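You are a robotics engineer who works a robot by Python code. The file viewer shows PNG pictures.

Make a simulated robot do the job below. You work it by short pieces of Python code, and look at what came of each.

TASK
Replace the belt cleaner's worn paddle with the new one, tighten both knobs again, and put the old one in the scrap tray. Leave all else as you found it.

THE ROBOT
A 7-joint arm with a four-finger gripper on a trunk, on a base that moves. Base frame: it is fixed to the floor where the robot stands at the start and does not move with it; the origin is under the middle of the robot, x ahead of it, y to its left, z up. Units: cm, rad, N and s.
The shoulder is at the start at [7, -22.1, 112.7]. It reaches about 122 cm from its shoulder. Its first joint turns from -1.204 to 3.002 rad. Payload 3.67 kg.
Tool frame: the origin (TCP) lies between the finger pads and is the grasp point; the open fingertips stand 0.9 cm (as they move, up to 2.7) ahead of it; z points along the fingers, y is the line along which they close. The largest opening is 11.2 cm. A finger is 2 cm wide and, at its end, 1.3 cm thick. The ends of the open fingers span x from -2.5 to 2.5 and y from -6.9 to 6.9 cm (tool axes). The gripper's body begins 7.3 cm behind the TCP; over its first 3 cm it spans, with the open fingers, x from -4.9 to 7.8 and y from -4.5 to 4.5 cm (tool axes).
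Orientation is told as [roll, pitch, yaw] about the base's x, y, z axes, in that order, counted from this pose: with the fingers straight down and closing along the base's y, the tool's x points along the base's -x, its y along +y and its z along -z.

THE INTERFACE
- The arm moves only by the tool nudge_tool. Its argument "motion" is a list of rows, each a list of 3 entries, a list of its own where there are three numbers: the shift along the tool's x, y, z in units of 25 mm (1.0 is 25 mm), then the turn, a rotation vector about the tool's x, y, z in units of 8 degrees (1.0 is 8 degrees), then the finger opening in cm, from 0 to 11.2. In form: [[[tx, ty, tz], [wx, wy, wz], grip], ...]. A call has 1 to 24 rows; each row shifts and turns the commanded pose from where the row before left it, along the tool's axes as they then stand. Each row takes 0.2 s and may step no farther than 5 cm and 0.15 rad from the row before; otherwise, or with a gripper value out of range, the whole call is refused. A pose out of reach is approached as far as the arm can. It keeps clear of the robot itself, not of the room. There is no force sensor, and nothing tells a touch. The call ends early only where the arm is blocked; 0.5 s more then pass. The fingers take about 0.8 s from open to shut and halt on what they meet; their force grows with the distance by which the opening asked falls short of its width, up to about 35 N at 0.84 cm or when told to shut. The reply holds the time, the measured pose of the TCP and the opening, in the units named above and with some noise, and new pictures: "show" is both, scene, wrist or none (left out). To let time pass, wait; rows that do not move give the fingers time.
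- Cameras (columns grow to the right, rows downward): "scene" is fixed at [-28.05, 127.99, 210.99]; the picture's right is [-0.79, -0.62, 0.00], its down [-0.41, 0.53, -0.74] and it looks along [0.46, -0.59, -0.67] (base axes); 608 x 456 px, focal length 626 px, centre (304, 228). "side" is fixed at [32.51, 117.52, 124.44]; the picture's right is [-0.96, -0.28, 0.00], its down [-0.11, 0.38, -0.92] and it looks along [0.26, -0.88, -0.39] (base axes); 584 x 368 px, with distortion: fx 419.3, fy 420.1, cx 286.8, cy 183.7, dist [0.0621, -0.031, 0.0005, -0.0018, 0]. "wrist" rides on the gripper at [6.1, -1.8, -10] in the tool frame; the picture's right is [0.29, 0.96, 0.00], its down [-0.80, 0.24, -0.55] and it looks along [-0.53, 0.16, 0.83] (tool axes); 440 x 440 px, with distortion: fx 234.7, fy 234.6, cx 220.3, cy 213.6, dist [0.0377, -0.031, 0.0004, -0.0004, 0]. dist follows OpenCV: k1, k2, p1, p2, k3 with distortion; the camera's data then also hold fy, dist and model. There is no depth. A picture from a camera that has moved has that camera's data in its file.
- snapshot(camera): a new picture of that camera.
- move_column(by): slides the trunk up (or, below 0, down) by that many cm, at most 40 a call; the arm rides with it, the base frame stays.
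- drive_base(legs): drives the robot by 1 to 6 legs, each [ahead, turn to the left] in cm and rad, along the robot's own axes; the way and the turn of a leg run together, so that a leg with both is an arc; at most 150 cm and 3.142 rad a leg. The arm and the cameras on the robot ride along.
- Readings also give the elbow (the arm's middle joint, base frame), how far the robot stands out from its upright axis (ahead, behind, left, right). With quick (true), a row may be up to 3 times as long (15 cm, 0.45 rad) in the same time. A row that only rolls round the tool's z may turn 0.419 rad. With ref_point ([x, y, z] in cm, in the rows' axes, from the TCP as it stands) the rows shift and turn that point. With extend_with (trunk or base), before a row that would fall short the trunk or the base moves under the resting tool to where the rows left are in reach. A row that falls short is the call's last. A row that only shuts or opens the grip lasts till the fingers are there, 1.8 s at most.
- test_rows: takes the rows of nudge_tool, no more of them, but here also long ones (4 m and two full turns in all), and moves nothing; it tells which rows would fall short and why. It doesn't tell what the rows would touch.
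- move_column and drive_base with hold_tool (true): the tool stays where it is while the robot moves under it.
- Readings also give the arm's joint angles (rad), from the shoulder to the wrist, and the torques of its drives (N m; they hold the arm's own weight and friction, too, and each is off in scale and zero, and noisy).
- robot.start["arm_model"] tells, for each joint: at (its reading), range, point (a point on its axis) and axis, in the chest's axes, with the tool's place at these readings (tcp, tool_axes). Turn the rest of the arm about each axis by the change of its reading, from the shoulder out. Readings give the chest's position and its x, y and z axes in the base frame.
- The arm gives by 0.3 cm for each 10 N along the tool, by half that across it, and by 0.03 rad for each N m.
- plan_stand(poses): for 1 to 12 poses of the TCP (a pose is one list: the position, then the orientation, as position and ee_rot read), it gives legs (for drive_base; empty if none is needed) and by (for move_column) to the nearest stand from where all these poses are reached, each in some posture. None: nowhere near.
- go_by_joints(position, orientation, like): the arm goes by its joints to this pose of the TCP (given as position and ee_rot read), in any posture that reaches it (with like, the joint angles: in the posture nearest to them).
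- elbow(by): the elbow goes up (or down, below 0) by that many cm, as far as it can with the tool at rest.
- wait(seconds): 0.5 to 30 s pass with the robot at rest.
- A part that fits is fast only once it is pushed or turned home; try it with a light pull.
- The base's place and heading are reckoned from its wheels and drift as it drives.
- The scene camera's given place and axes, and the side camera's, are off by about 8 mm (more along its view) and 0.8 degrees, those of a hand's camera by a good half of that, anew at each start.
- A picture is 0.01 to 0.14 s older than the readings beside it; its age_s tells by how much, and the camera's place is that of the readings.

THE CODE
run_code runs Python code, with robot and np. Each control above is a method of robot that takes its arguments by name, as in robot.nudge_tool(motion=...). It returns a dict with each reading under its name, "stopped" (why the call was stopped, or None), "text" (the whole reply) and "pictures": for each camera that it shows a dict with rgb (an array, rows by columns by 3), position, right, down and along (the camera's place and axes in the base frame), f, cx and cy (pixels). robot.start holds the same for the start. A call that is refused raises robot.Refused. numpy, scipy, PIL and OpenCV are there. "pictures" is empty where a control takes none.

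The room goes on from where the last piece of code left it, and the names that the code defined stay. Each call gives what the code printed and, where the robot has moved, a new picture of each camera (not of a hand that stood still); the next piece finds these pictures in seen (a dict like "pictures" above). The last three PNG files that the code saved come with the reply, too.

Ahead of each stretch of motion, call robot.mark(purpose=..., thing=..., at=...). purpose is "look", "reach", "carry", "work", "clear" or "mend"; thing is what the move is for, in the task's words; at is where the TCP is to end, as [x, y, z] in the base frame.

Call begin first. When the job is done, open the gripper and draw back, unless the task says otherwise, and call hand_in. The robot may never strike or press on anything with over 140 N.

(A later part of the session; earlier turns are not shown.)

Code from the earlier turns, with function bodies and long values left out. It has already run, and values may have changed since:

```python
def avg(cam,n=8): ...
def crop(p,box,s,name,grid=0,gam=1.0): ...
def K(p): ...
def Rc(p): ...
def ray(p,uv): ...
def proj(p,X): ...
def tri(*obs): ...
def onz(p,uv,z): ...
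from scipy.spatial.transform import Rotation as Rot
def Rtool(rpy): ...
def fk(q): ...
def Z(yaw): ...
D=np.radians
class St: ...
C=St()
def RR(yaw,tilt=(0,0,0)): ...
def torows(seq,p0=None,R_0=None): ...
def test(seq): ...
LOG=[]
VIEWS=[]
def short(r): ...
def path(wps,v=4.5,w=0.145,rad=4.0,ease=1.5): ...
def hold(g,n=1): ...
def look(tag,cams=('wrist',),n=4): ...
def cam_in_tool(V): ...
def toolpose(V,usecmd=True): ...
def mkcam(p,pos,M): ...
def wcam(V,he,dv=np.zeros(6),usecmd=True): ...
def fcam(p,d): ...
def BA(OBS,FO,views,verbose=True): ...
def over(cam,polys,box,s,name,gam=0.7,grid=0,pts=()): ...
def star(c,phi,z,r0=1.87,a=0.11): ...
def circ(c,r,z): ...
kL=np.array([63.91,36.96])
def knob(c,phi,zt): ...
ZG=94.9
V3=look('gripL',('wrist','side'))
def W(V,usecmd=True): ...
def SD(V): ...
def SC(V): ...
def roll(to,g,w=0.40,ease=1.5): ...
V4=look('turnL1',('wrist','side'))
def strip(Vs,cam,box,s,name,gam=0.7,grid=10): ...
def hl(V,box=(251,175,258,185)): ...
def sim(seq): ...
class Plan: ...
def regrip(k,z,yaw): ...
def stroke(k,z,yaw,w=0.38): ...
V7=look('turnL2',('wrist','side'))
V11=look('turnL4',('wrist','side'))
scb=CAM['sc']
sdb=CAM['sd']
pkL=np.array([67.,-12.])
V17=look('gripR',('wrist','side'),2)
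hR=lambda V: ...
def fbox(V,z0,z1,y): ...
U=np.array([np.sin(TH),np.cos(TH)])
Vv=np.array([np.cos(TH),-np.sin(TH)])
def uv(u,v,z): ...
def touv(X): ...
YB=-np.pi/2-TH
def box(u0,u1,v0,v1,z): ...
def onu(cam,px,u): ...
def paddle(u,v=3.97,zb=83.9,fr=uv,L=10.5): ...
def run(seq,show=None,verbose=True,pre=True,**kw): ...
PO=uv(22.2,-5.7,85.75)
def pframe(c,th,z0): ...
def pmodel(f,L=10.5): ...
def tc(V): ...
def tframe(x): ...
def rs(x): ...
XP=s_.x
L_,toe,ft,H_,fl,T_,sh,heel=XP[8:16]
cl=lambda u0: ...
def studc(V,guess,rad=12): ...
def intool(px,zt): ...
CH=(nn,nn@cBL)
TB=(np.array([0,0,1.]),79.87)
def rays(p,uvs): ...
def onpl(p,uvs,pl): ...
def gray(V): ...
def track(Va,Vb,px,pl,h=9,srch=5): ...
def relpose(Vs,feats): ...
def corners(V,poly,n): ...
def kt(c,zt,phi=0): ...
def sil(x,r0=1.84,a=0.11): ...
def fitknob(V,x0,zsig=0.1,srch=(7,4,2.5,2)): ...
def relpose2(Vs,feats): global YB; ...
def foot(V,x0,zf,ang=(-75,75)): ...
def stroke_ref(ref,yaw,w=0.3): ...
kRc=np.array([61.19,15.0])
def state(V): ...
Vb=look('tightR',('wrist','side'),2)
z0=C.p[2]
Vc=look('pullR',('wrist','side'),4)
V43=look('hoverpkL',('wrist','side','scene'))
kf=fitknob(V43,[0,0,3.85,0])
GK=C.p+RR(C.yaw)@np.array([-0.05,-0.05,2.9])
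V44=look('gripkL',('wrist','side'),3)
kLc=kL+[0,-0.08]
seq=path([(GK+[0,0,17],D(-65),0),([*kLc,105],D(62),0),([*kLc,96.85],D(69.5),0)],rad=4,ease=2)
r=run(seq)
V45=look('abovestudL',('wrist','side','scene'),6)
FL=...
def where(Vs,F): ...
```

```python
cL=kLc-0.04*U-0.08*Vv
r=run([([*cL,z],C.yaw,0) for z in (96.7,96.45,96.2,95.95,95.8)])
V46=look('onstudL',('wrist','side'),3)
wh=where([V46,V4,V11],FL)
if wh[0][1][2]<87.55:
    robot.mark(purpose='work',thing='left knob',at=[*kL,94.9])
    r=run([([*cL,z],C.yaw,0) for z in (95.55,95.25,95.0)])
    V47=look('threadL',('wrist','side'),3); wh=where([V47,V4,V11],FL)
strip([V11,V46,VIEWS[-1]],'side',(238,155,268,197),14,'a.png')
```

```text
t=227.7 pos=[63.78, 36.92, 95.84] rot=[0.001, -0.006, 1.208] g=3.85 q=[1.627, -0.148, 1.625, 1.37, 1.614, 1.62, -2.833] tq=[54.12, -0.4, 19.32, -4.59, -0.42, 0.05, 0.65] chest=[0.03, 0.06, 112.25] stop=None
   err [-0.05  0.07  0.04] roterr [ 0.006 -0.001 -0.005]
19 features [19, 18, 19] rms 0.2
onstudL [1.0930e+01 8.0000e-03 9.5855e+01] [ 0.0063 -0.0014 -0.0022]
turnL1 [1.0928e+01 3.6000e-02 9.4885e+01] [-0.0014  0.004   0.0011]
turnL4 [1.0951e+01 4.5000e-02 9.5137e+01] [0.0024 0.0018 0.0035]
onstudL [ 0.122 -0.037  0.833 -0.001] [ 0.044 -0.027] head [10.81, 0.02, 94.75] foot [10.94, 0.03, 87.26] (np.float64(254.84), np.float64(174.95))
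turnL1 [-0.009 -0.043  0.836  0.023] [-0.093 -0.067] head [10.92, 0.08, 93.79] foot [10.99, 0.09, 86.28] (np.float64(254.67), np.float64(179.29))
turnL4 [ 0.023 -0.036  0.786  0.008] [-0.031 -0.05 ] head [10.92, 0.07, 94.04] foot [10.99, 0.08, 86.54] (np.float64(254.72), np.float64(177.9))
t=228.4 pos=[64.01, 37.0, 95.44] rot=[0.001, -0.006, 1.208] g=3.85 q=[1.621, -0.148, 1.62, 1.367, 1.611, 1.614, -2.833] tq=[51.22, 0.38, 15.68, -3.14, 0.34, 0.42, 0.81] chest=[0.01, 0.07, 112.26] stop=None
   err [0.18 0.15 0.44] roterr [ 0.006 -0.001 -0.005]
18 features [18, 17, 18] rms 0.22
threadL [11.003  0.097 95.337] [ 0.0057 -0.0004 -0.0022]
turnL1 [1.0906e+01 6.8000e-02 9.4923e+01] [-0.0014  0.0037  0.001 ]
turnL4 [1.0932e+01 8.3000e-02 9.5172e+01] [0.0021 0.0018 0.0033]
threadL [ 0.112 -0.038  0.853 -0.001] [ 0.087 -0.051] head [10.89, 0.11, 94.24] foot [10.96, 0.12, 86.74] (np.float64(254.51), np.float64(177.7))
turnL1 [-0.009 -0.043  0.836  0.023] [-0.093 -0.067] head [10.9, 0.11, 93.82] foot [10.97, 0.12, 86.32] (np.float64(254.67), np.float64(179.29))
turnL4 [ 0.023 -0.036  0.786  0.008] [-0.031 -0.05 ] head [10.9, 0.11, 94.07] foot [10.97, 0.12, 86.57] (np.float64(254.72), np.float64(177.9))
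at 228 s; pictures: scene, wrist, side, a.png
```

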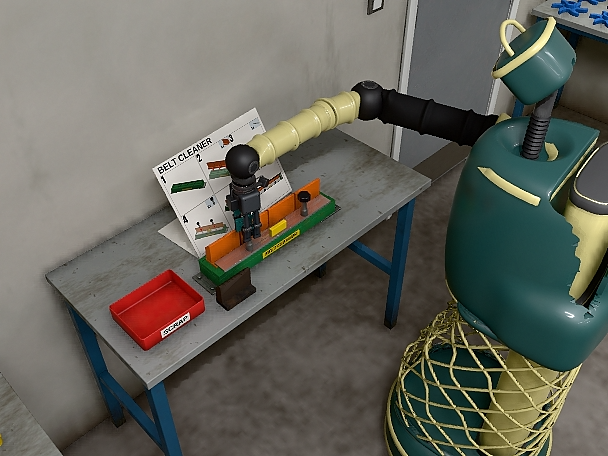

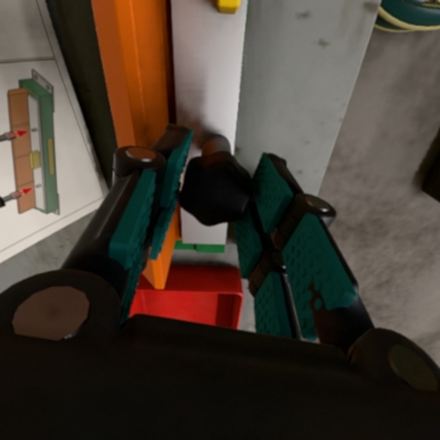

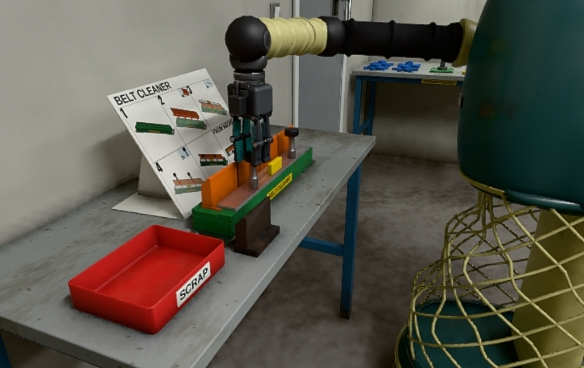

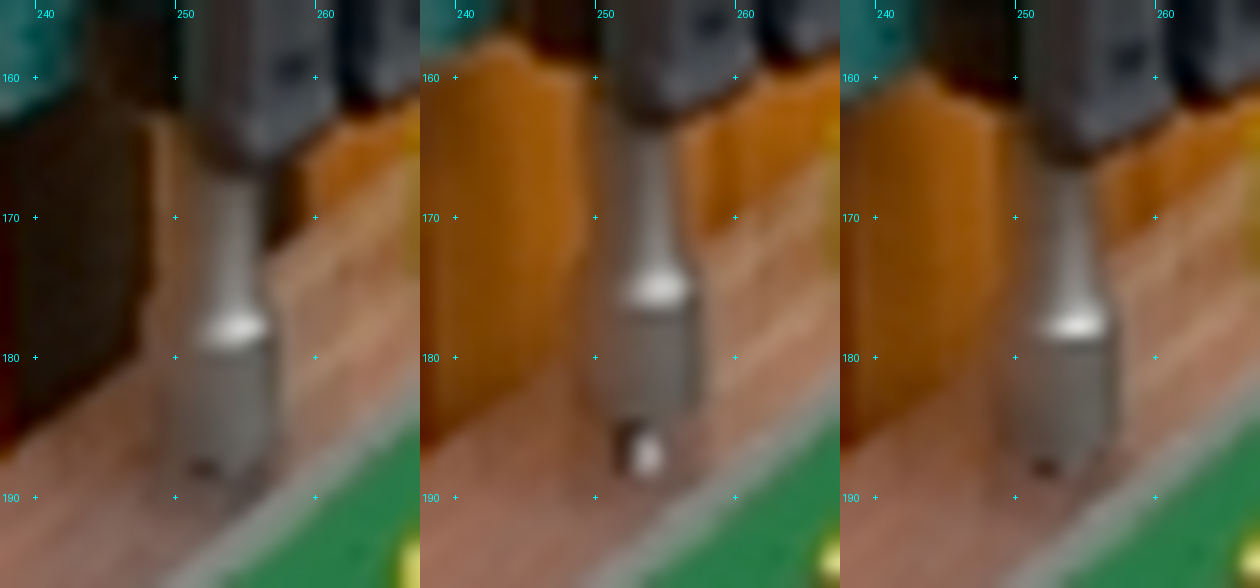

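```python
hL=lambda V: tuple(float(a) for a in hl(V,(251,173,258,185)))
r,KcL=stroke_ref([0.09,0,0],D(-254.5)); done=324
Vb=look('turnLt',('wrist','side'),2); kb=fitknob(Vb,[0.1,0,1.1,0])[0]; print(done,hL(Vb),kb,KcL,state(Vb))
assert hL(Vb)[1]>177.95
kLc=np.array([63.87,36.85]); ph=0.
for it in range(3):
    z=ZG-0.08+(1440-done)/360*0.125
    r=regrip(kLc,z,D(69.5)); ph+=D(324)
    assert 3.5<r['grip_width']<4.1
    Va=look('gripLt',('wrist','side'),2)
    r=stroke(kLc,z-0.15,D(-254.5)); done+=324
    Vb=look('turnLt',('wrist','side'),2)
    p0=(ph+np.pi/6)%(np.pi/3)-np.pi/6
    ka,kb=fitknob(Va,[0,0,1.1,p0])[0],fitknob(Vb,[0,0,1.1,p0])[0]
    print(done,hL(Va),hL(Vb),round(p0,3),ka,kb)
    if abs(ka[3]-kb[3])>0.08: break
strip([Va,Vb,V3],'side',(238,155,268,197),14,'a.png')
strip([Va,Vb],'wrist',(160,115,270,240),5.5,'b.png')
```

```text
t=233.0 pos=[63.93, 37.06, 95.26] rot=[0.0, -0.002, 1.843] g=3.85 q=[1.735, -0.154, 1.492, 1.365, 1.752, 1.501, 2.806] tq=[52.05, 4.23, 13.84, -6.34, 0.04, 0.61, 0.8] chest=[-0.08, 0.01, 111.89] stop=None
   err [0.16 0.21 0.26] roterr [0.002 0.001 0.002]
324 (254.64, 178.05) [ 0.095 -0.033  0.895 -0.012] [63.79418411 36.76580005 95.        ] yaw -254 lag 0.002 tq7 0.8 g 3.85 knob [ 0.096 -0.033  0.894 -0.011]
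t=238.0 pos=[63.97, 36.99, 95.4] rot=[0.001, -0.002, 1.216] g=3.85 q=[1.637, -0.15, 1.616, 1.363, 1.63, 1.616, -2.841] tq=[53.55, 1.39, 18.23, -4.22, -0.52, -0.37, 0.75] chest=[0.11, 0.08, 111.47] stop=None
   err [0.1  0.14 0.19] roterr [0.002 0.    0.003]
t=242.0 pos=[63.93, 37.08, 95.32] rot=[0.002, -0.004, 1.844] g=3.85 q=[1.798, -0.157, 1.433, 1.363, 1.831, 1.447, 2.789] tq=[53.24, 3.85, 15.46, -8.21, -0.41, -0.05, 0.88] chest=[0.01, 0.06, 111.37] stop=None
   err [0.06 0.23 0.26] roterr [0.003 0.003 0.003]
648 (254.69, 178.03) (254.44, 178.62) 0.419 [ 0.078 -0.028  0.957  0.414] [ 0.052 -0.029  1.028  0.425]
t=247.0 pos=[63.95, 37.08, 95.32] rot=[-0.003, -0.001, 1.213] g=3.79 q=[1.639, -0.152, 1.606, 1.363, 1.628, 1.609, -2.838] tq=[54.07, 0.67, 17.19, -4.97, -0.46, -0.2, 0.69] chest=[0.07, 0.09, 111.69] stop=None
   err [0.08 0.23 0.22] roterr [-0.    -0.003 -0.   ]
t=251.0 pos=[64.01, 37.01, 95.16] rot=[0.0, -0.002, 1.837] g=3.79 q=[1.789, -0.157, 1.443, 1.363, 1.815, 1.457, 2.796] tq=[53.34, 2.97, 18.23, -8.26, -0.57, -1.14, 0.53] chest=[-0.0, -0.07, 111.24] stop=None
   err [0.14 0.16 0.21] roterr [ 0.002  0.001 -0.004]
972 (254.55, 178.62) (254.53, 178.89) -0.209 [ 0.075 -0.021  0.943 -0.206] [ 0.04  -0.027  1.032 -0.213]
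t=255.9 pos=[64.0, 36.9, 95.09] rot=[-0.001, 0.002, 1.214] g=3.87 q=[1.635, -0.154, 1.611, 1.36, 1.627, 1.616, -2.84] tq=[54.84, 0.54, 16.3, -4.04, -0.69, 0.12, 0.58] chest=[0.0, -0.02, 111.55] stop=None
   err [0.13 0.05 0.11] roterr [-0.002 -0.     0.001]
t=260.0 pos=[63.94, 37.07, 94.97] rot=[-0.002, -0.006, 1.84] g=3.87 q=[1.775, -0.155, 1.449, 1.367, 1.799, 1.457, 2.801] tq=[51.44, 4.53, 14.25, -8.34, -0.35, 0.29, 0.67] chest=[0.04, 0.12, 111.58] stop=None
   err [0.07 0.22 0.14] roterr [ 0.006 -0.    -0.001]
1296 (254.72, 178.9) (254.5, 179.38) 0.209 [ 0.152 -0.025  0.95   0.213] [ 0.125 -0.021  0.981  0.224]
at 260 s; pictures: scene, wrist, side, a.png, b.png
```

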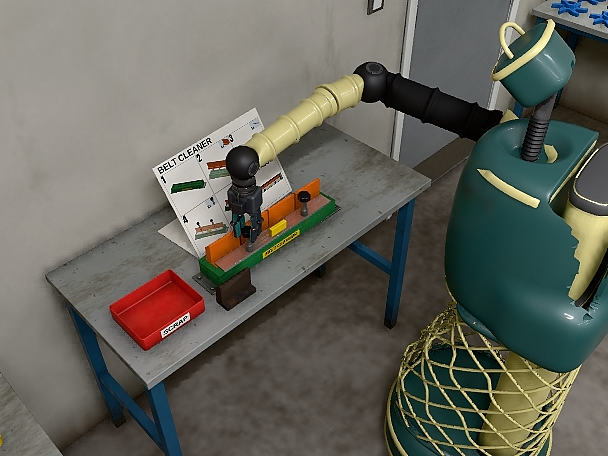

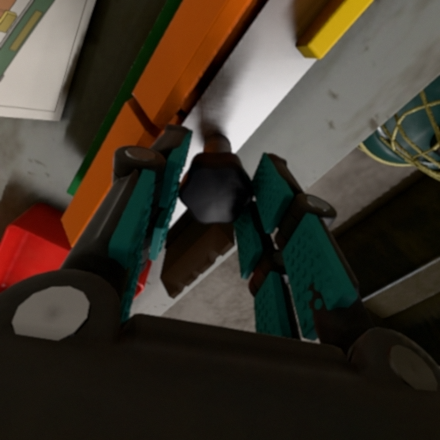

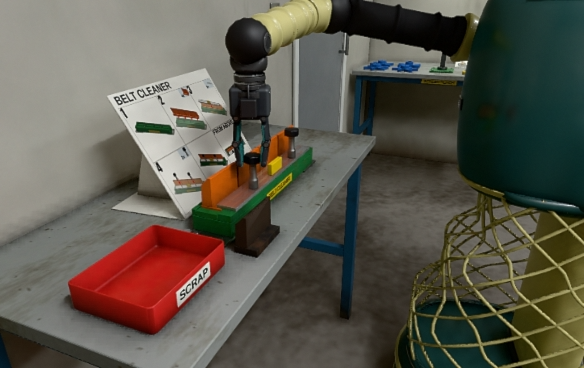

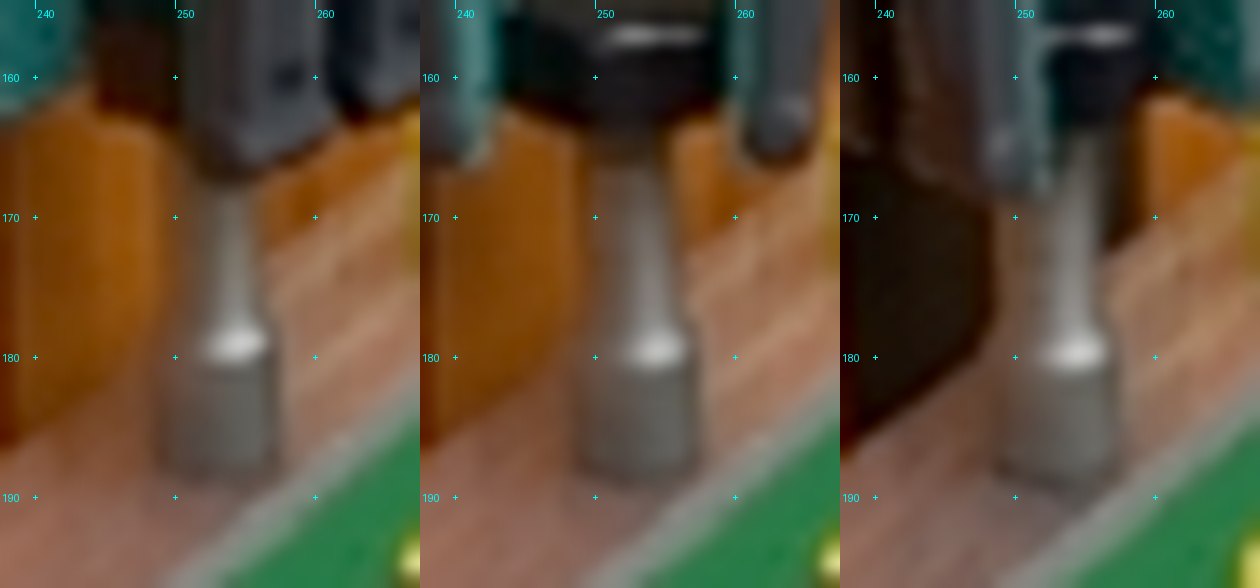

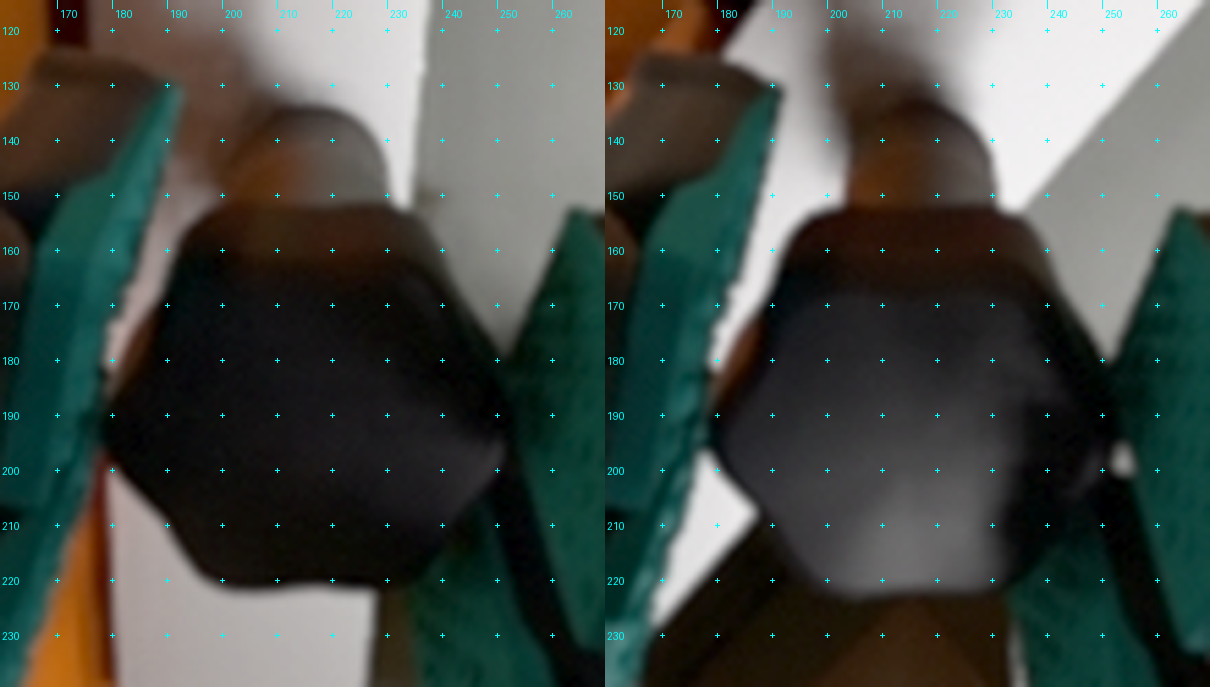

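```python
z=ZG-0.1
r=regrip(kLc,z,D(69.5)); p0=D(-24)
def state(V,p0=0):
    r=V['r']; k=fitknob(V,[0,0,1.1,p0])[0]
    return f"yaw {np.degrees(V['cmd'][1]):.0f} lag {Rot.from_matrix(Rtool(r['ee_rot'])@RR(V['cmd'][1]).T).as_rotvec()[2]:.3f} tq7 {r['joint torques'][6]} g {r['grip_width']} knob {k}"
Va=look('gripLt',('wrist','side'),2); print(state(Va,p0)); k0=fitknob(Va,[0,0,1.1,p0])[0][3]
for i,yw in enumerate((-95,-135,-170,-205)):
    r=stroke(kLc,z-0.03,D(yw),w=0.35) if i==0 else run(roll(D(yw),0,w=0.22,ease=1))
    Vb=look('tightL',('wrist','side'),2); print(1296+69.5-yw,state(Vb,p0),hL(Vb))
    lag=Rot.from_matrix(Rtool(r['ee_rot'])@RR(C.yaw).T).as_rotvec()[2]
    if lag>0.022 or r['joint torques'][6]>1.35 or abs(fitknob(Vb,[0,0,1.1,p0])[0][3]-k0)>0.06: break
strip([Va,Vb,V3],'side',(238,155,268,197),14,'a.png')
strip([Va,Vb],'wrist',(160,115,270,240),5.5,'b.png')
```

```text
t=264.5 pos=[64.01, 37.06, 94.99] rot=[0.002, -0.001, 1.213] g=3.79 q=[1.641, -0.152, 1.614, 1.363, 1.632, 1.614, -2.838] tq=[54.15, -1.74, 17.6, -3.72, -0.04, -0.64, 0.87] chest=[0.07, -0.06, 110.97] stop=None
   err [0.14 0.21 0.19] roterr [ 0.002  0.002 -0.   ]
yaw 70 lag -0.000 tq7 0.87 g 3.79 knob [ 0.081 -0.026  0.836 -0.409]
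t=267.3 pos=[63.92, 36.96, 94.9] rot=[0.002, -0.002, -1.653] g=3.79 q=[1.695, -0.152, 1.548, 1.363, 1.698, 1.559, 0.024] tq=[54.4, 0.0, 19.34, -7.26, -0.49, -1.52, 0.87] chest=[0.02, -0.02, 111.09] stop=None
   err [0.05 0.11 0.13] roterr [-0.002 -0.002  0.005]
1460.5 yaw -95 lag 0.005 tq7 0.87 g 3.79 knob [ 0.081 -0.037  0.84  -0.41 ] (254.61, 179.66)
t=268.6 pos=[63.9, 36.97, 94.89] rot=[0.002, -0.003, -2.346] g=3.79 q=[1.721, -0.154, 1.518, 1.361, 1.733, 1.531, 0.712] tq=[56.6, 0.86, 19.11, -7.86, -0.26, -1.54, 0.98] chest=[0.02, -0.02, 111.09] stop=None
   err [0.03 0.12 0.12] roterr [-0.004  0.001  0.01 ]
1500.5 yaw -135 lag 0.010 tq7 0.98 g 3.79 knob [ 0.082 -0.036  0.838 -0.416] (254.45, 179.67)
t=269.8 pos=[63.89, 37.0, 94.88] rot=[0.001, -0.005, -2.951] g=3.79 q=[1.742, -0.154, 1.496, 1.361, 1.761, 1.511, 1.312] tq=[57.46, 3.1, 18.18, -8.75, -0.94, -0.89, 1.17] chest=[-0.03, 0.02, 110.77] stop=None
   err [0.02 0.15 0.11] roterr [-0.002  0.005  0.016]
1535.5 yaw -170 lag 0.016 tq7 1.17 g 3.79 knob [ 0.072 -0.034  0.826 -0.415] (254.62, 179.76)
t=271.0 pos=[63.91, 37.01, 94.88] rot=[0.002, -0.005, 2.726] g=3.79 q=[1.759, -0.155, 1.471, 1.361, 1.784, 1.485, 1.915] tq=[54.63, 1.16, 17.71, -8.54, -0.37, -1.36, 1.35] chest=[-0.03, 0.0, 111.16] stop=None
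   err [0.04 0.16 0.11] roterr [0.    0.005 0.021]
1570.5 yaw -205 lag 0.021 tq7 1.35 g 3.79 knob [ 0.076 -0.032  0.779 -0.415] (254.45, 179.66)
at 271 s; pictures: scene, wrist, side, a.png, b.png
```

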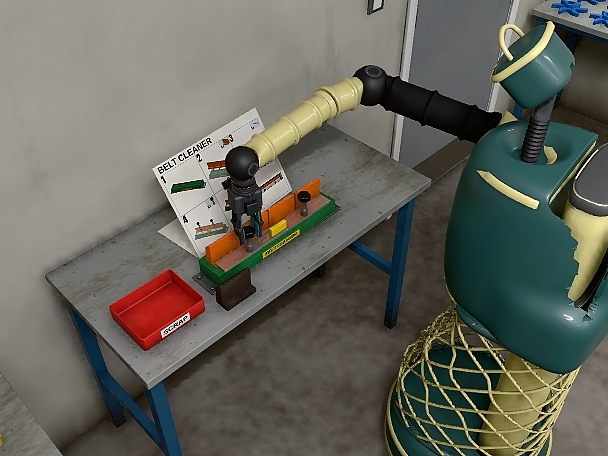

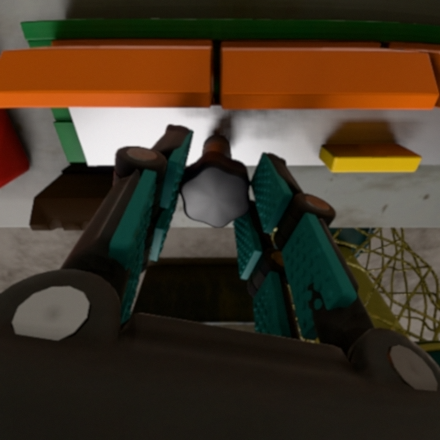

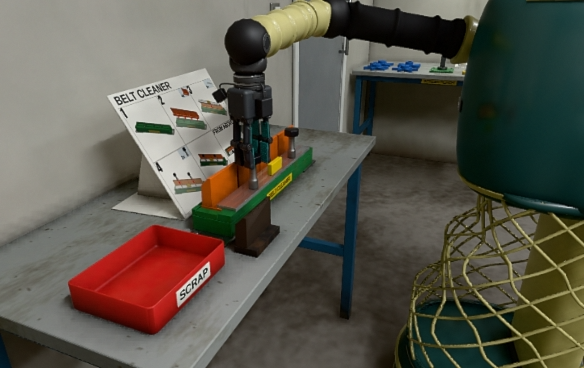

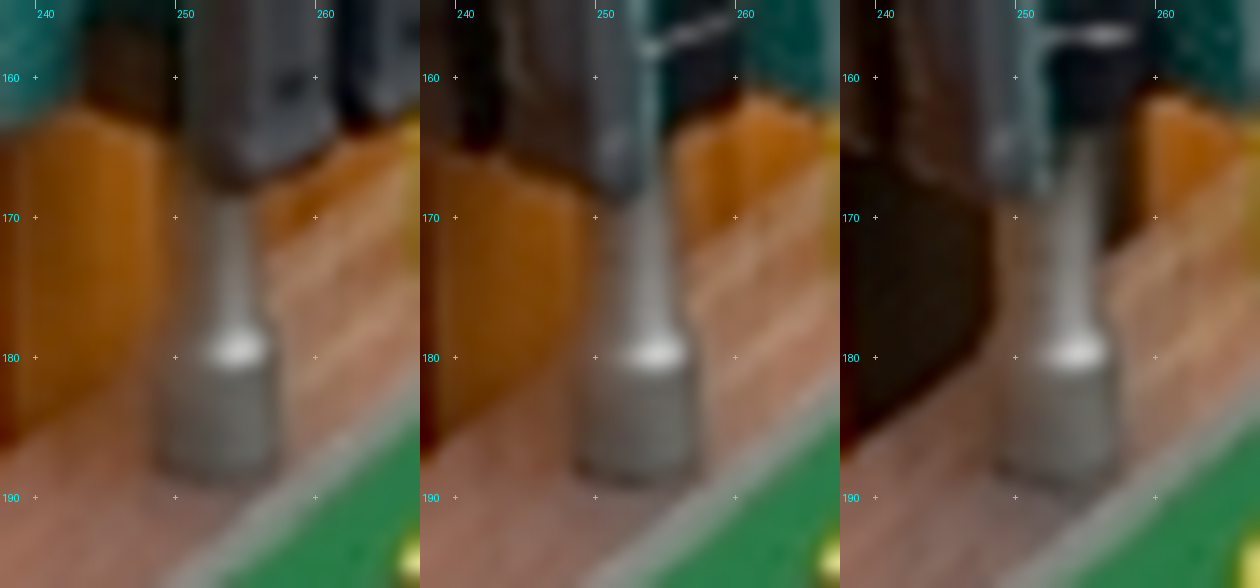

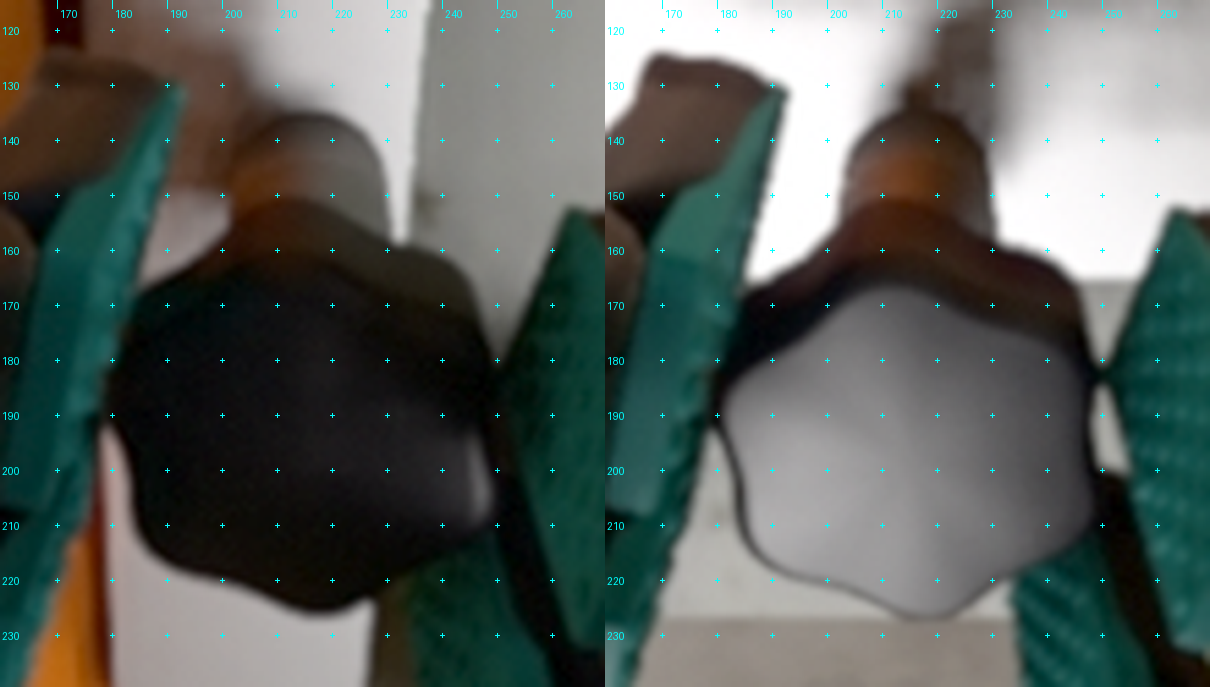

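```python
robot.mark(purpose='clear',thing='left knob',at=[*kLc,99])
r=run(hold(5.4))
robot.mark(purpose='reach',thing='right knob',at=[*kRc,94.8])
with Plan() as P:
    P.add(path([([*kLc,100],D(-200),5.4),([*kRc,100],D(-145),5.4),([*kRc,97],D(-140),5.4),([*kRc,94.8],D(-140),5.3)],rad=1.8,ease=2,v=4)); P.add(hold(0))
for s in P.seq: print(touv(s[0]).tolist(),end=' ')
r=run(P.seq)
Va=look('gripR6',('wrist','side'),2); print(state(Va))
assert 3.6<r['grip_width']<4.0
robot.mark(purpose='work',thing='right knob',at=[*kRc,94.8])
r=run(roll(D(-176),0,w=0.22,ease=1))
Vb=look('tightR2',('wrist','side'),2); print(state(Vb),hR(Vb))
strip([Va,Vb],'wrist',(160,115,270,240),5.5,'b.png')
```

```text
t=271.6 pos=[64.01, 37.27, 94.83] rot=[0.003, -0.006, 2.707] g=5.4 q=[1.759, -0.157, 1.471, 1.358, 1.785, 1.485, 1.93] tq=[53.3, 3.68, 16.58, -7.75, -0.16, -0.19, 0.76] chest=[-0.03, 0.03, 111.15] stop=None
   err [0.14 0.42 0.06] roterr [-0.     0.007  0.002]
[10.9, -0.02, 95.67] [10.9, -0.02, 98.37] [8.73, -0.02, 100.0] [5.74, -0.02, 100.0] [2.74, -0.01, 100.0] [-0.25, -0.01, 100.0] [-3.24, -0.01, 100.0] [-6.23, -0.01, 100.0] [-9.23, -0.01, 100.0] [-11.11, -0.0, 98.4] [-11.11, -0.0, 95.7] [-11.11, -0.0, 94.8] [-11.11, -0.0, 94.8] t=275.2 pos=[61.4, 15.23, 94.88] rot=[-0.002, -0.002, -2.444] g=3.85 q=[1.712, 0.274, 1.518, 1.847, 1.702, 1.522, 0.867] tq=[52.85, 1.37, 16.85, -6.23, -0.97, 0.46, 0.52] chest=[0.19, -0.07, 111.87] stop=None
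   err [0.21 0.23 0.08] roterr [ 0.     0.003 -0.001]
yaw -140 lag -0.001 tq7 0.52 g 3.85 knob [-0.1   -0.048  0.761  0.021]
t=276.8 pos=[61.23, 15.11, 94.73] rot=[-0.004, -0.003, -3.058] g=3.81 q=[1.728, 0.276, 1.496, 1.85, 1.71, 1.497, 1.478] tq=[55.31, 1.75, 18.79, -8.07, -0.65, -0.37, 0.92] chest=[-0.03, 0.04, 112.23] stop=None
   err [ 0.04  0.11 -0.07] roterr [0.004 0.003 0.014]
yaw -176 lag 0.014 tq7 0.92 g 3.81 knob [-0.063 -0.041  0.739  0.009] (np.float64(292.59), np.float64(149.91))
at 277 s; pictures: scene, wrist, side, b.png
```

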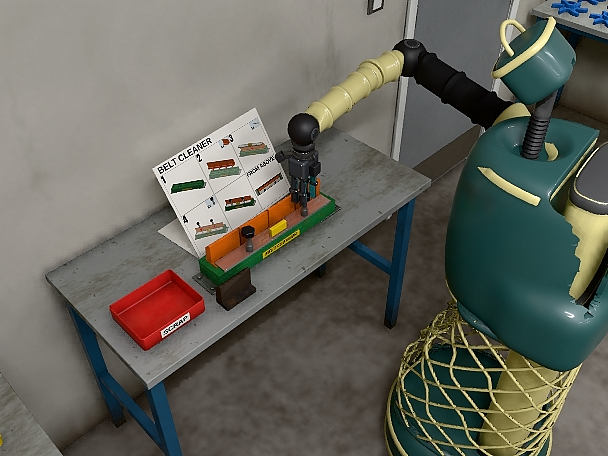

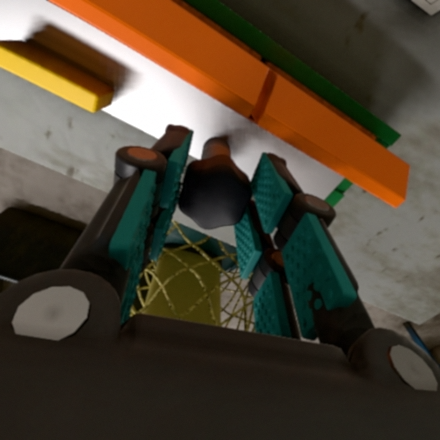

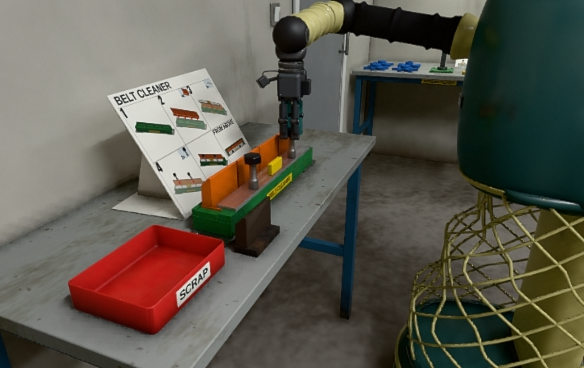

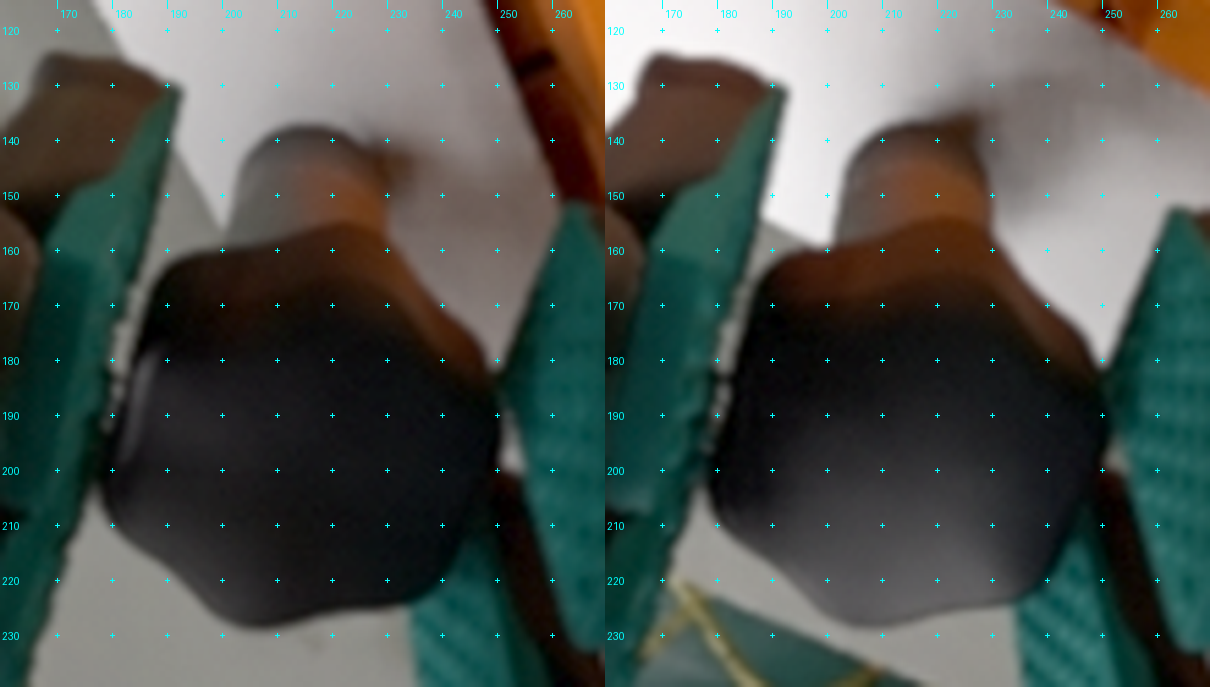

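```python
T4=[tri((scb,a),(sdb,b))[0] for a,b in [((169,269),(154,225)),((204,299),(224,241)),((143,340),(151,309)),((109,307),(68,282))]]
print([touv(t).tolist() for t in T4])
for z in (83.5,84,84.5): print(z,[touv(onz(scb,a,z)).tolist() for a in [(169,269),(204,299),(143,340),(109,307)]])
def need(p,th):
    c,s=np.cos(th),np.sin(th); q=np.array([c*p[0]+s*p[1],-s*p[0]+c*p[1]]); return q.round(1),round(np.linalg.norm([q[0]-7,q[1]+22.1,p[2]+22.1-112.7]),1)
TT=uv(38.3,2.6,86.2); print(TT)
for th in (.45,.55,.65,.75,.85): print(th,need(TT,th),need(PO,th))
for th in (.55,.65,.75):
    q1=need(TT,th)[0]; q2=need(PO,th)[0]
    print(th,robot.plan_stand(poses=[[*map(float,q1),86.0,0,0,YB-th],[*map(float,q1),95.,0,0,YB-th],[*map(float,q2),85.8,0,0,YB-th]])['text'])
over(SC(V45),[(box(31,49.5,-3.3,12,84),'lime')]+pmodel(lambda s,a,b: uv(38.3+s,2.6-1.25+a,80.2+b),L_),(95,235,270,365),6,'a.png')
print(r['text'])
```

```text
[[31.2, 10.99, 84.53], [31.09, -4.59, 84.53], [50.23, -4.27, 84.02], [50.76, 10.6, 84.77]]
83.5 [[30.71, 11.92, 83.5], [30.62, -3.9, 83.5], [50.06, -3.98, 83.5], [50.31, 11.57, 83.5]]
84 [[30.94, 11.48, 84.0], [30.85, -4.3, 84.0], [50.23, -4.37, 84.0], [50.47, 11.12, 84.0]]
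84.5 [[31.18, 11.03, 84.5], [31.09, -4.68, 84.5], [50.38, -4.75, 84.5], [50.62, 10.67, 84.5]]
[69.82684906 63.71810562 86.2       ]
0.45 (array([90.6, 27. ]), np.float64(97.0)) (array([74.9, 18. ]), np.float64(79.0))
0.55 (array([92.8, 17.8]), np.float64(94.8)) (array([76.3, 10.4]), np.float64(76.7))
0.65 (array([94.1,  8.5]), np.float64(92.5)) (array([77. ,  2.7]), np.float64(74.4))
0.75 (array([94.5, -1. ]), np.float64(90.1)) (array([76.9, -5. ]), np.float64(72.1))
0.85 (array([ 94. , -10.4]), np.float64(87.8)) (array([ 76. , -12.6]), np.float64(69.8))
0.55 legs: [[0.0, 0.464], [16.77, 0.0], [0.0, -0.464]]
by: 0.0
0.65 legs: [[15.0, 0.0]]
by: 0.0
0.75 legs: [[15.0, 0.0]]
by: 0.0
time_s: 276.8
position: [61.23, 15.11, 94.73]
ee_rot: [-0.004, -0.003, -3.058]
grip_width: 3.81
joint angles: [1.728, 0.276, 1.496, 1.85, 1.71, 1.497, 1.478]
joint torques: [55.31, 1.75, 18.79, -8.07, -0.65, -0.37, 0.92]
elbow: [57.16, -32.76, 119.88]
joints allow a turn about the tool's z of: [2.094, -4.363]
trunk travel left (down, up): [-56.8, 27.2]
robot x, y, heading: [-0.12, -0.29, -0.003]
stands out: [70.0, 28.0, 30.0, 39.6]
chest position: [-0.03, 0.04, 112.23]
chest axes: [[1.0, 0.0001, -0.0003], [-0.0001, 1.0, 0.0001], [0.0003, -0.0001, 1.0]]
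at 277 s; pictures: scene, wrist, side, a.png
```

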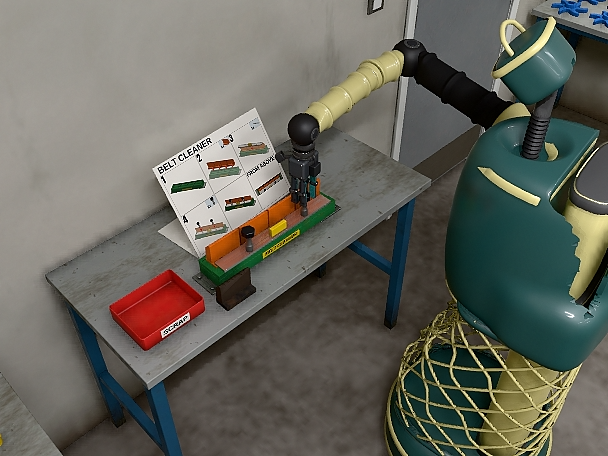

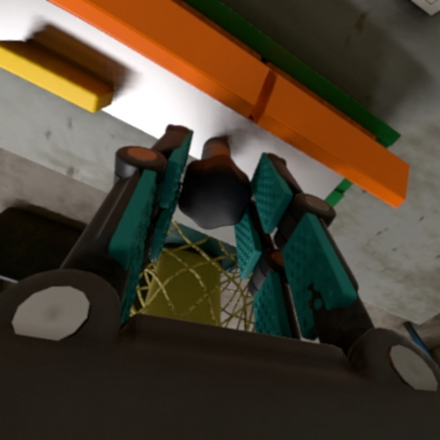

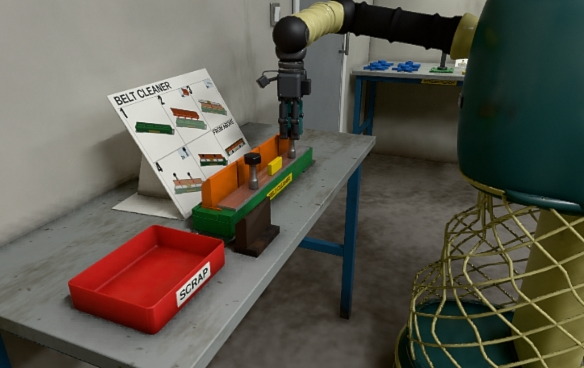

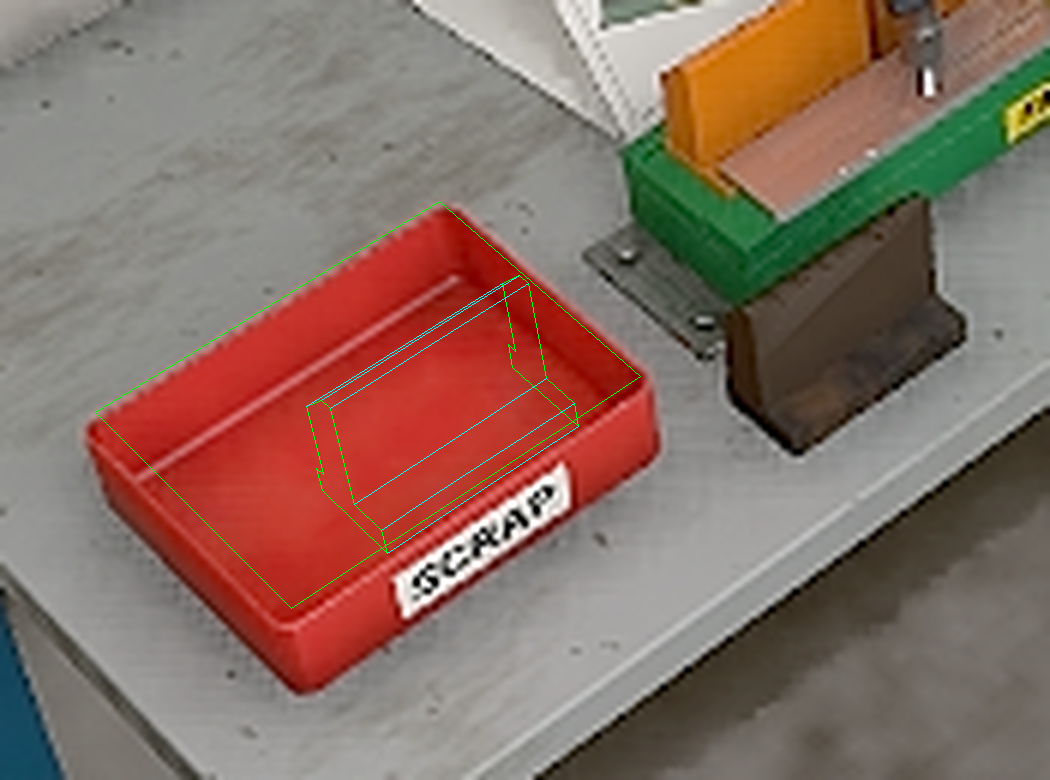

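```python
TT=uv(39,2.0,86.0)
for th in (.5,.6,.7,.8,.9):
    q1=need(TT,th)[0]; q2=need(PO,th)[0]
    print(th,need(TT,th),end=' ')
    test([([*kRc,102],C.yaw,5),([*q2,98],YB-th,4),([*q2,85.8],YB-th,4),([*q2,94],YB-th,4),([*q1,94],YB-th,4),([*q1,86],YB-th,4),([*q1,96],YB-th,4)])
```

```text
0.5 (array([91.7, 23.4]), np.float64(96.3)) every row is in reach
0.6 (array([93.6, 14.1]), np.float64(94.0)) every row is in reach
0.7 (array([94.6,  4.7]), np.float64(91.7)) every row is in reach
0.8 (array([94.6, -4.8]), np.float64(89.4)) every row is in reach
0.9 (array([ 93.6, -14.2]), np.float64(87.1)) every row is in reach
at 277 s; pictures: scene, wrist, side
```

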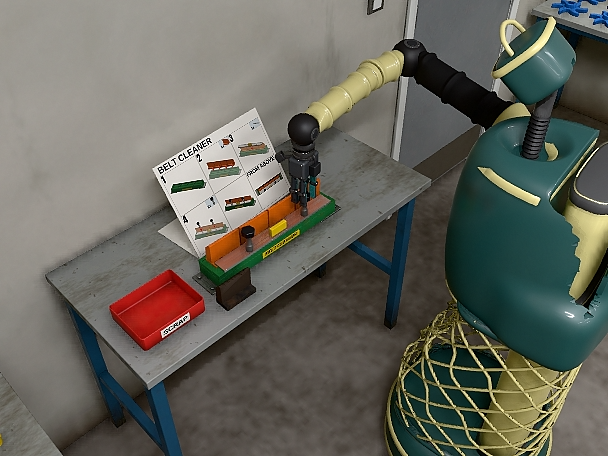

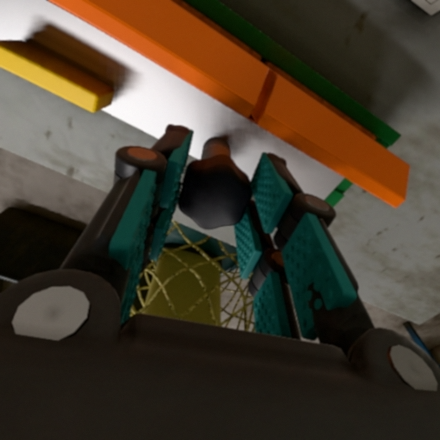

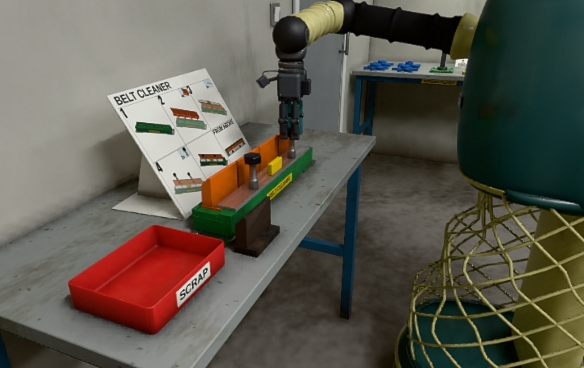

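```python
robot.mark(purpose='clear',thing='right knob',at=[*kRc,102])
with Plan() as P:
    P.add(hold(5.4)); P.add(path([([*kRc,97.5],C.yaw,5.4),([*(kRc+[1.0,0.3]),102],D(-160),5.0)],v=3.5,rad=1))
r=run(P.seq)
GP=np.array([59.68,48.58,85.9])
robot.mark(purpose='reach',thing='worn paddle',at=list(GP))
r=robot.drive_base(legs=[[0,0.55]]); print(r['text']); C.r=r
assert not r['stopped']
C.p=np.array(r['position']); y_=r['ee_rot'][2]; C.yaw=y_+2*np.pi*round((C.yaw+0.55-y_)/(2*np.pi)); print(C.p,np.degrees(C.yaw))
r=run(path([(GP+[-0.5,0,11],YB-0.05,4.2),(GP+[0,0,6.2],YB,4.2)],rad=3))
V50=look('hoverold2',('wrist','side','scene'))
over(tc(V50),pmodel(tframe([XP[4],XP[5],XP[6]+6.2,XP[7]]),L_),(130,20,310,300),4,'a.png',grid=10,gam=0.5)
crop(V50['side'],(185,110,345,270),6.5,'b.png',10,0.7)
```

```text
t=279.1 pos=[62.3, 15.31, 101.96] rot=[0.001, 0.002, -2.793] g=4.94 q=[1.785, 0.269, 1.567, 1.805, 1.782, 1.576, 1.187] tq=[52.9, -1.35, 17.98, -8.02, -0.47, -0.13, 0.51] chest=[-0.07, -0.05, 112.3] stop=None
   err [ 0.11  0.01 -0.04] roterr [-0.    -0.002 -0.   ]
time_s: 281.3
position: [45.57, 45.17, 102.09]
ee_rot: [0.002, 0.002, -2.254]
grip_width: 4.94
joint angles: [1.787, 0.271, 1.567, 1.805, 1.784, 1.574, 1.187]
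joint torques: [52.95, -0.27, 18.06, -7.72, -0.1, -0.11, 0.96]
elbow: [65.52, 1.32, 123.28]
trunk travel left (down, up): [-57.1, 26.9]
robot x, y, heading: [0.04, 0.3, 0.536]
stands out: [69.9, 28.0, 30.0, 38.8]
chest position: [-0.05, -0.01, 112.3]
chest axes: [[0.8577, 0.5141, -0.0003], [-0.5141, 0.8577, 0.0], [0.0002, 0.0002, 1.0]]
[ 45.57  45.17 102.09] -129.14468702248755
t=282.8 pos=[59.75, 48.63, 91.95] rot=[0.001, 0.0, -1.692] g=4.15 q=[1.644, 0.288, 1.503, 1.546, 1.641, 1.525, 0.342] tq=[59.36, 0.5, 18.45, -5.7, -0.49, -0.33, 0.69] chest=[0.03, -0.0, 112.53] stop=None
   err [ 0.07  0.05 -0.15] roterr [-0.    -0.001  0.002]
at 283 s; pictures: scene, wrist, side, a.png, b.png
```

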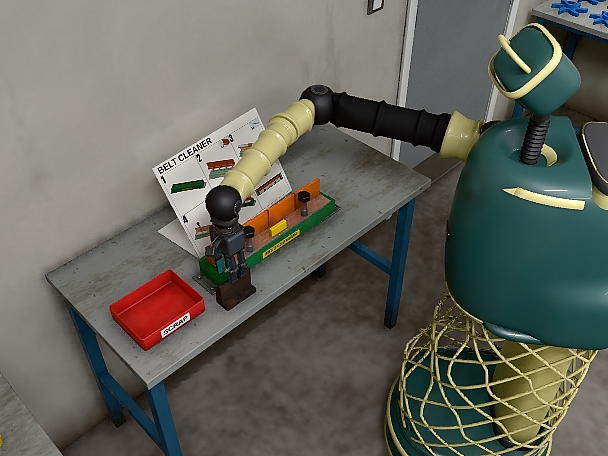

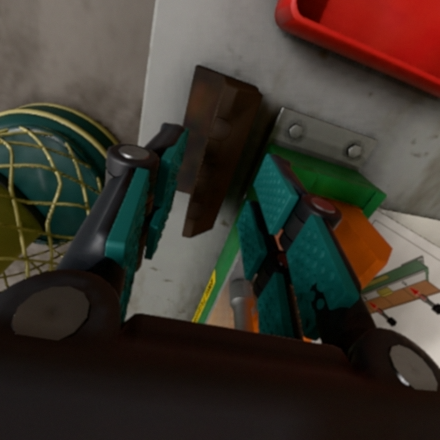

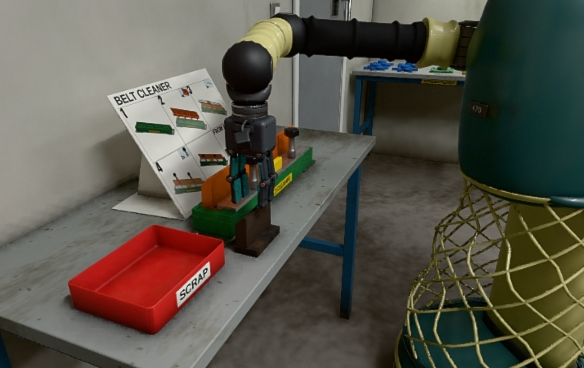

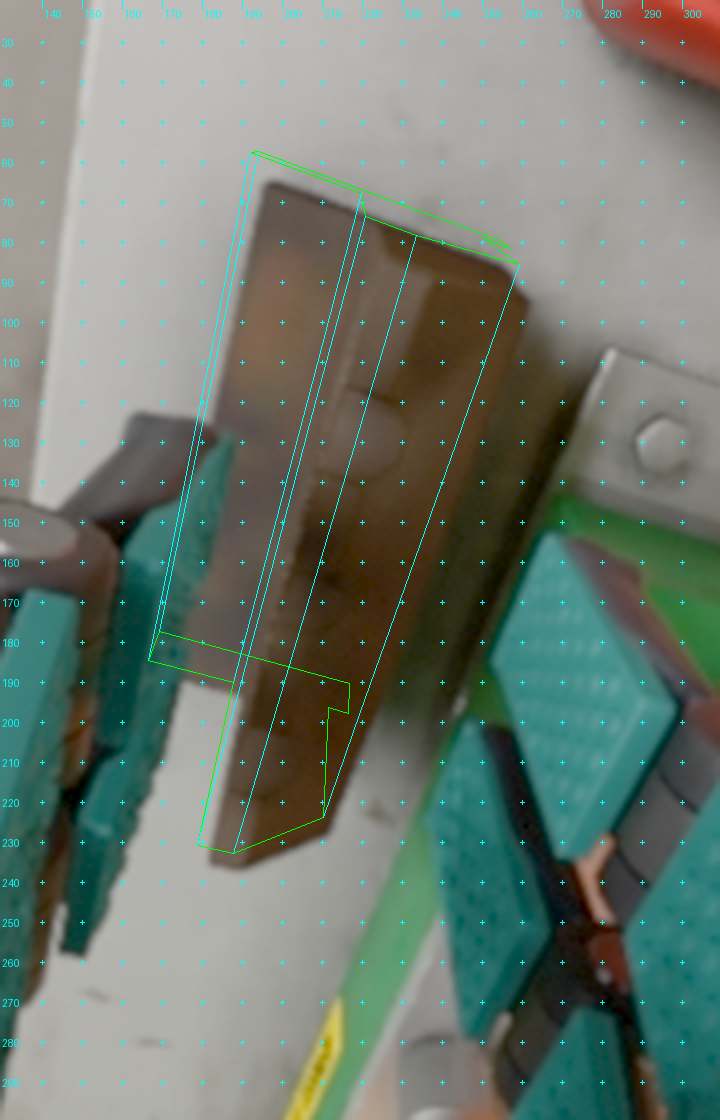

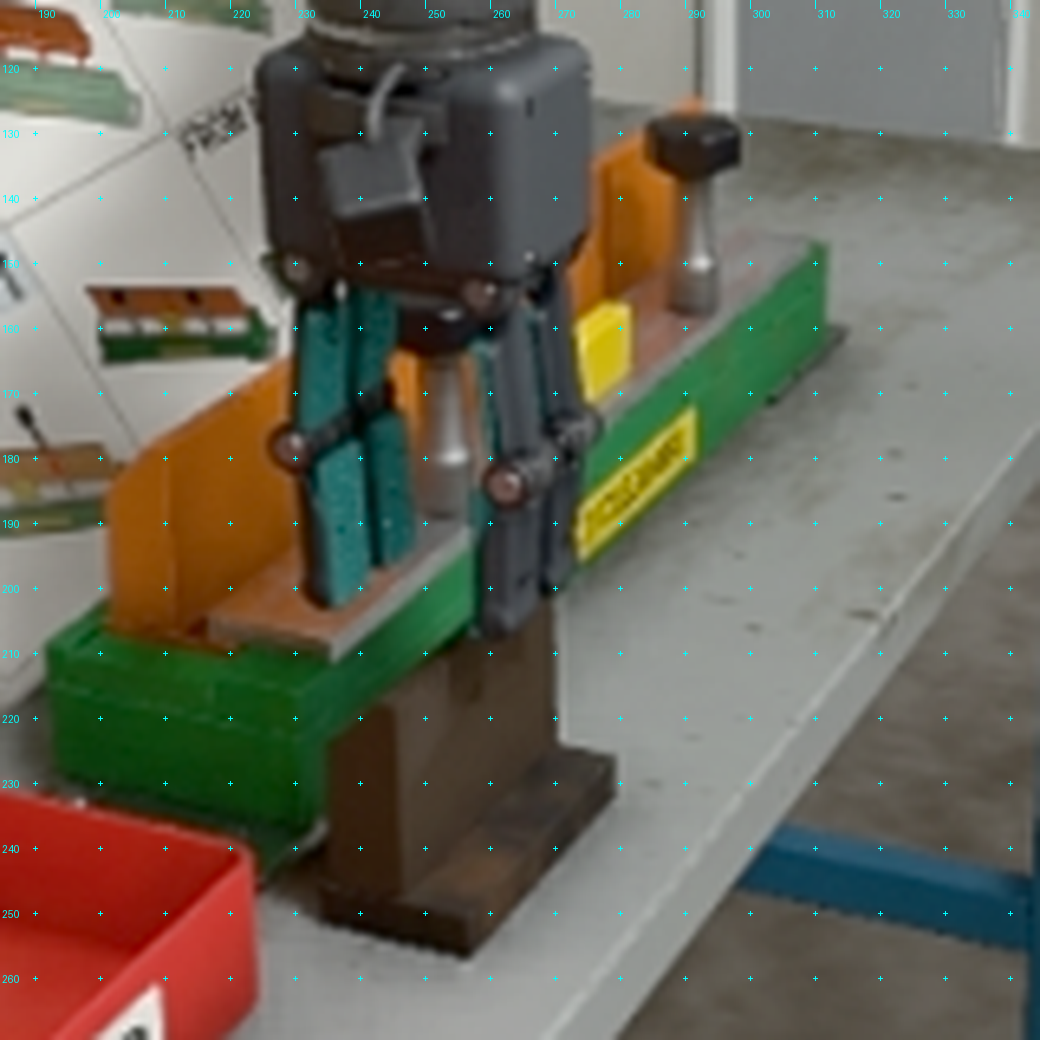

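```python
off=RR(C.yaw)@np.array([-0.4,0.3,0]); GP2=GP+off
r=run(path([(GP2+[0,0,4.3],YB,4.1),(GP2,YB,3.9)],v=2.2,rad=1)+[(GP2,YB,0)])
assert 2.2<r['grip_width']<2.9
TT=uv(39.5,2.6,85.9)+off
robot.mark(purpose='carry',thing='worn paddle',at=list(TT))
with Plan() as P:
    P.add(path([(GP2+[0,0,9],YB,0),(TT+[0,0,9],YB,0),(TT+[0,0,1.3],YB,0)],v=3.6,rad=3)); P.add(path([(TT,YB,0)],v=0.55,ease=1))
r=run(P.seq)
V51=look('intray',('wrist','side','scene'))
crop(V51['side'],(60,170,260,345),5.5,'a.png',0,0.7)
```

```text
t=284.5 pos=[60.1, 48.1, 86.0] rot=[0.001, 0.002, -1.694] g=2.55 q=[1.604, 0.295, 1.459, 1.553, 1.602, 1.468, 0.346] tq=[57.71, -0.55, 17.64, -4.05, -0.36, -0.16, 0.63] chest=[0.05, -0.11, 111.49] stop=None
   err [ 0.17 -0.05  0.1 ] roterr [ 0.002 -0.001 -0.   ]
t=287.7 pos=[70.31, 64.35, 86.3] rot=[0.001, 0.002, -1.692] g=2.54 q=[1.583, -0.091, 1.449, 0.749, 1.667, 1.494, -0.077] tq=[60.06, -2.47, 7.94, -5.61, -0.13, -0.94, 0.68] chest=[0.02, -0.15, 111.51] stop=None
   err [ 0.09 -0.13  0.4 ] roterr [ 0.002 -0.001  0.002]
at 288 s; pictures: scene, wrist, side, a.png
```

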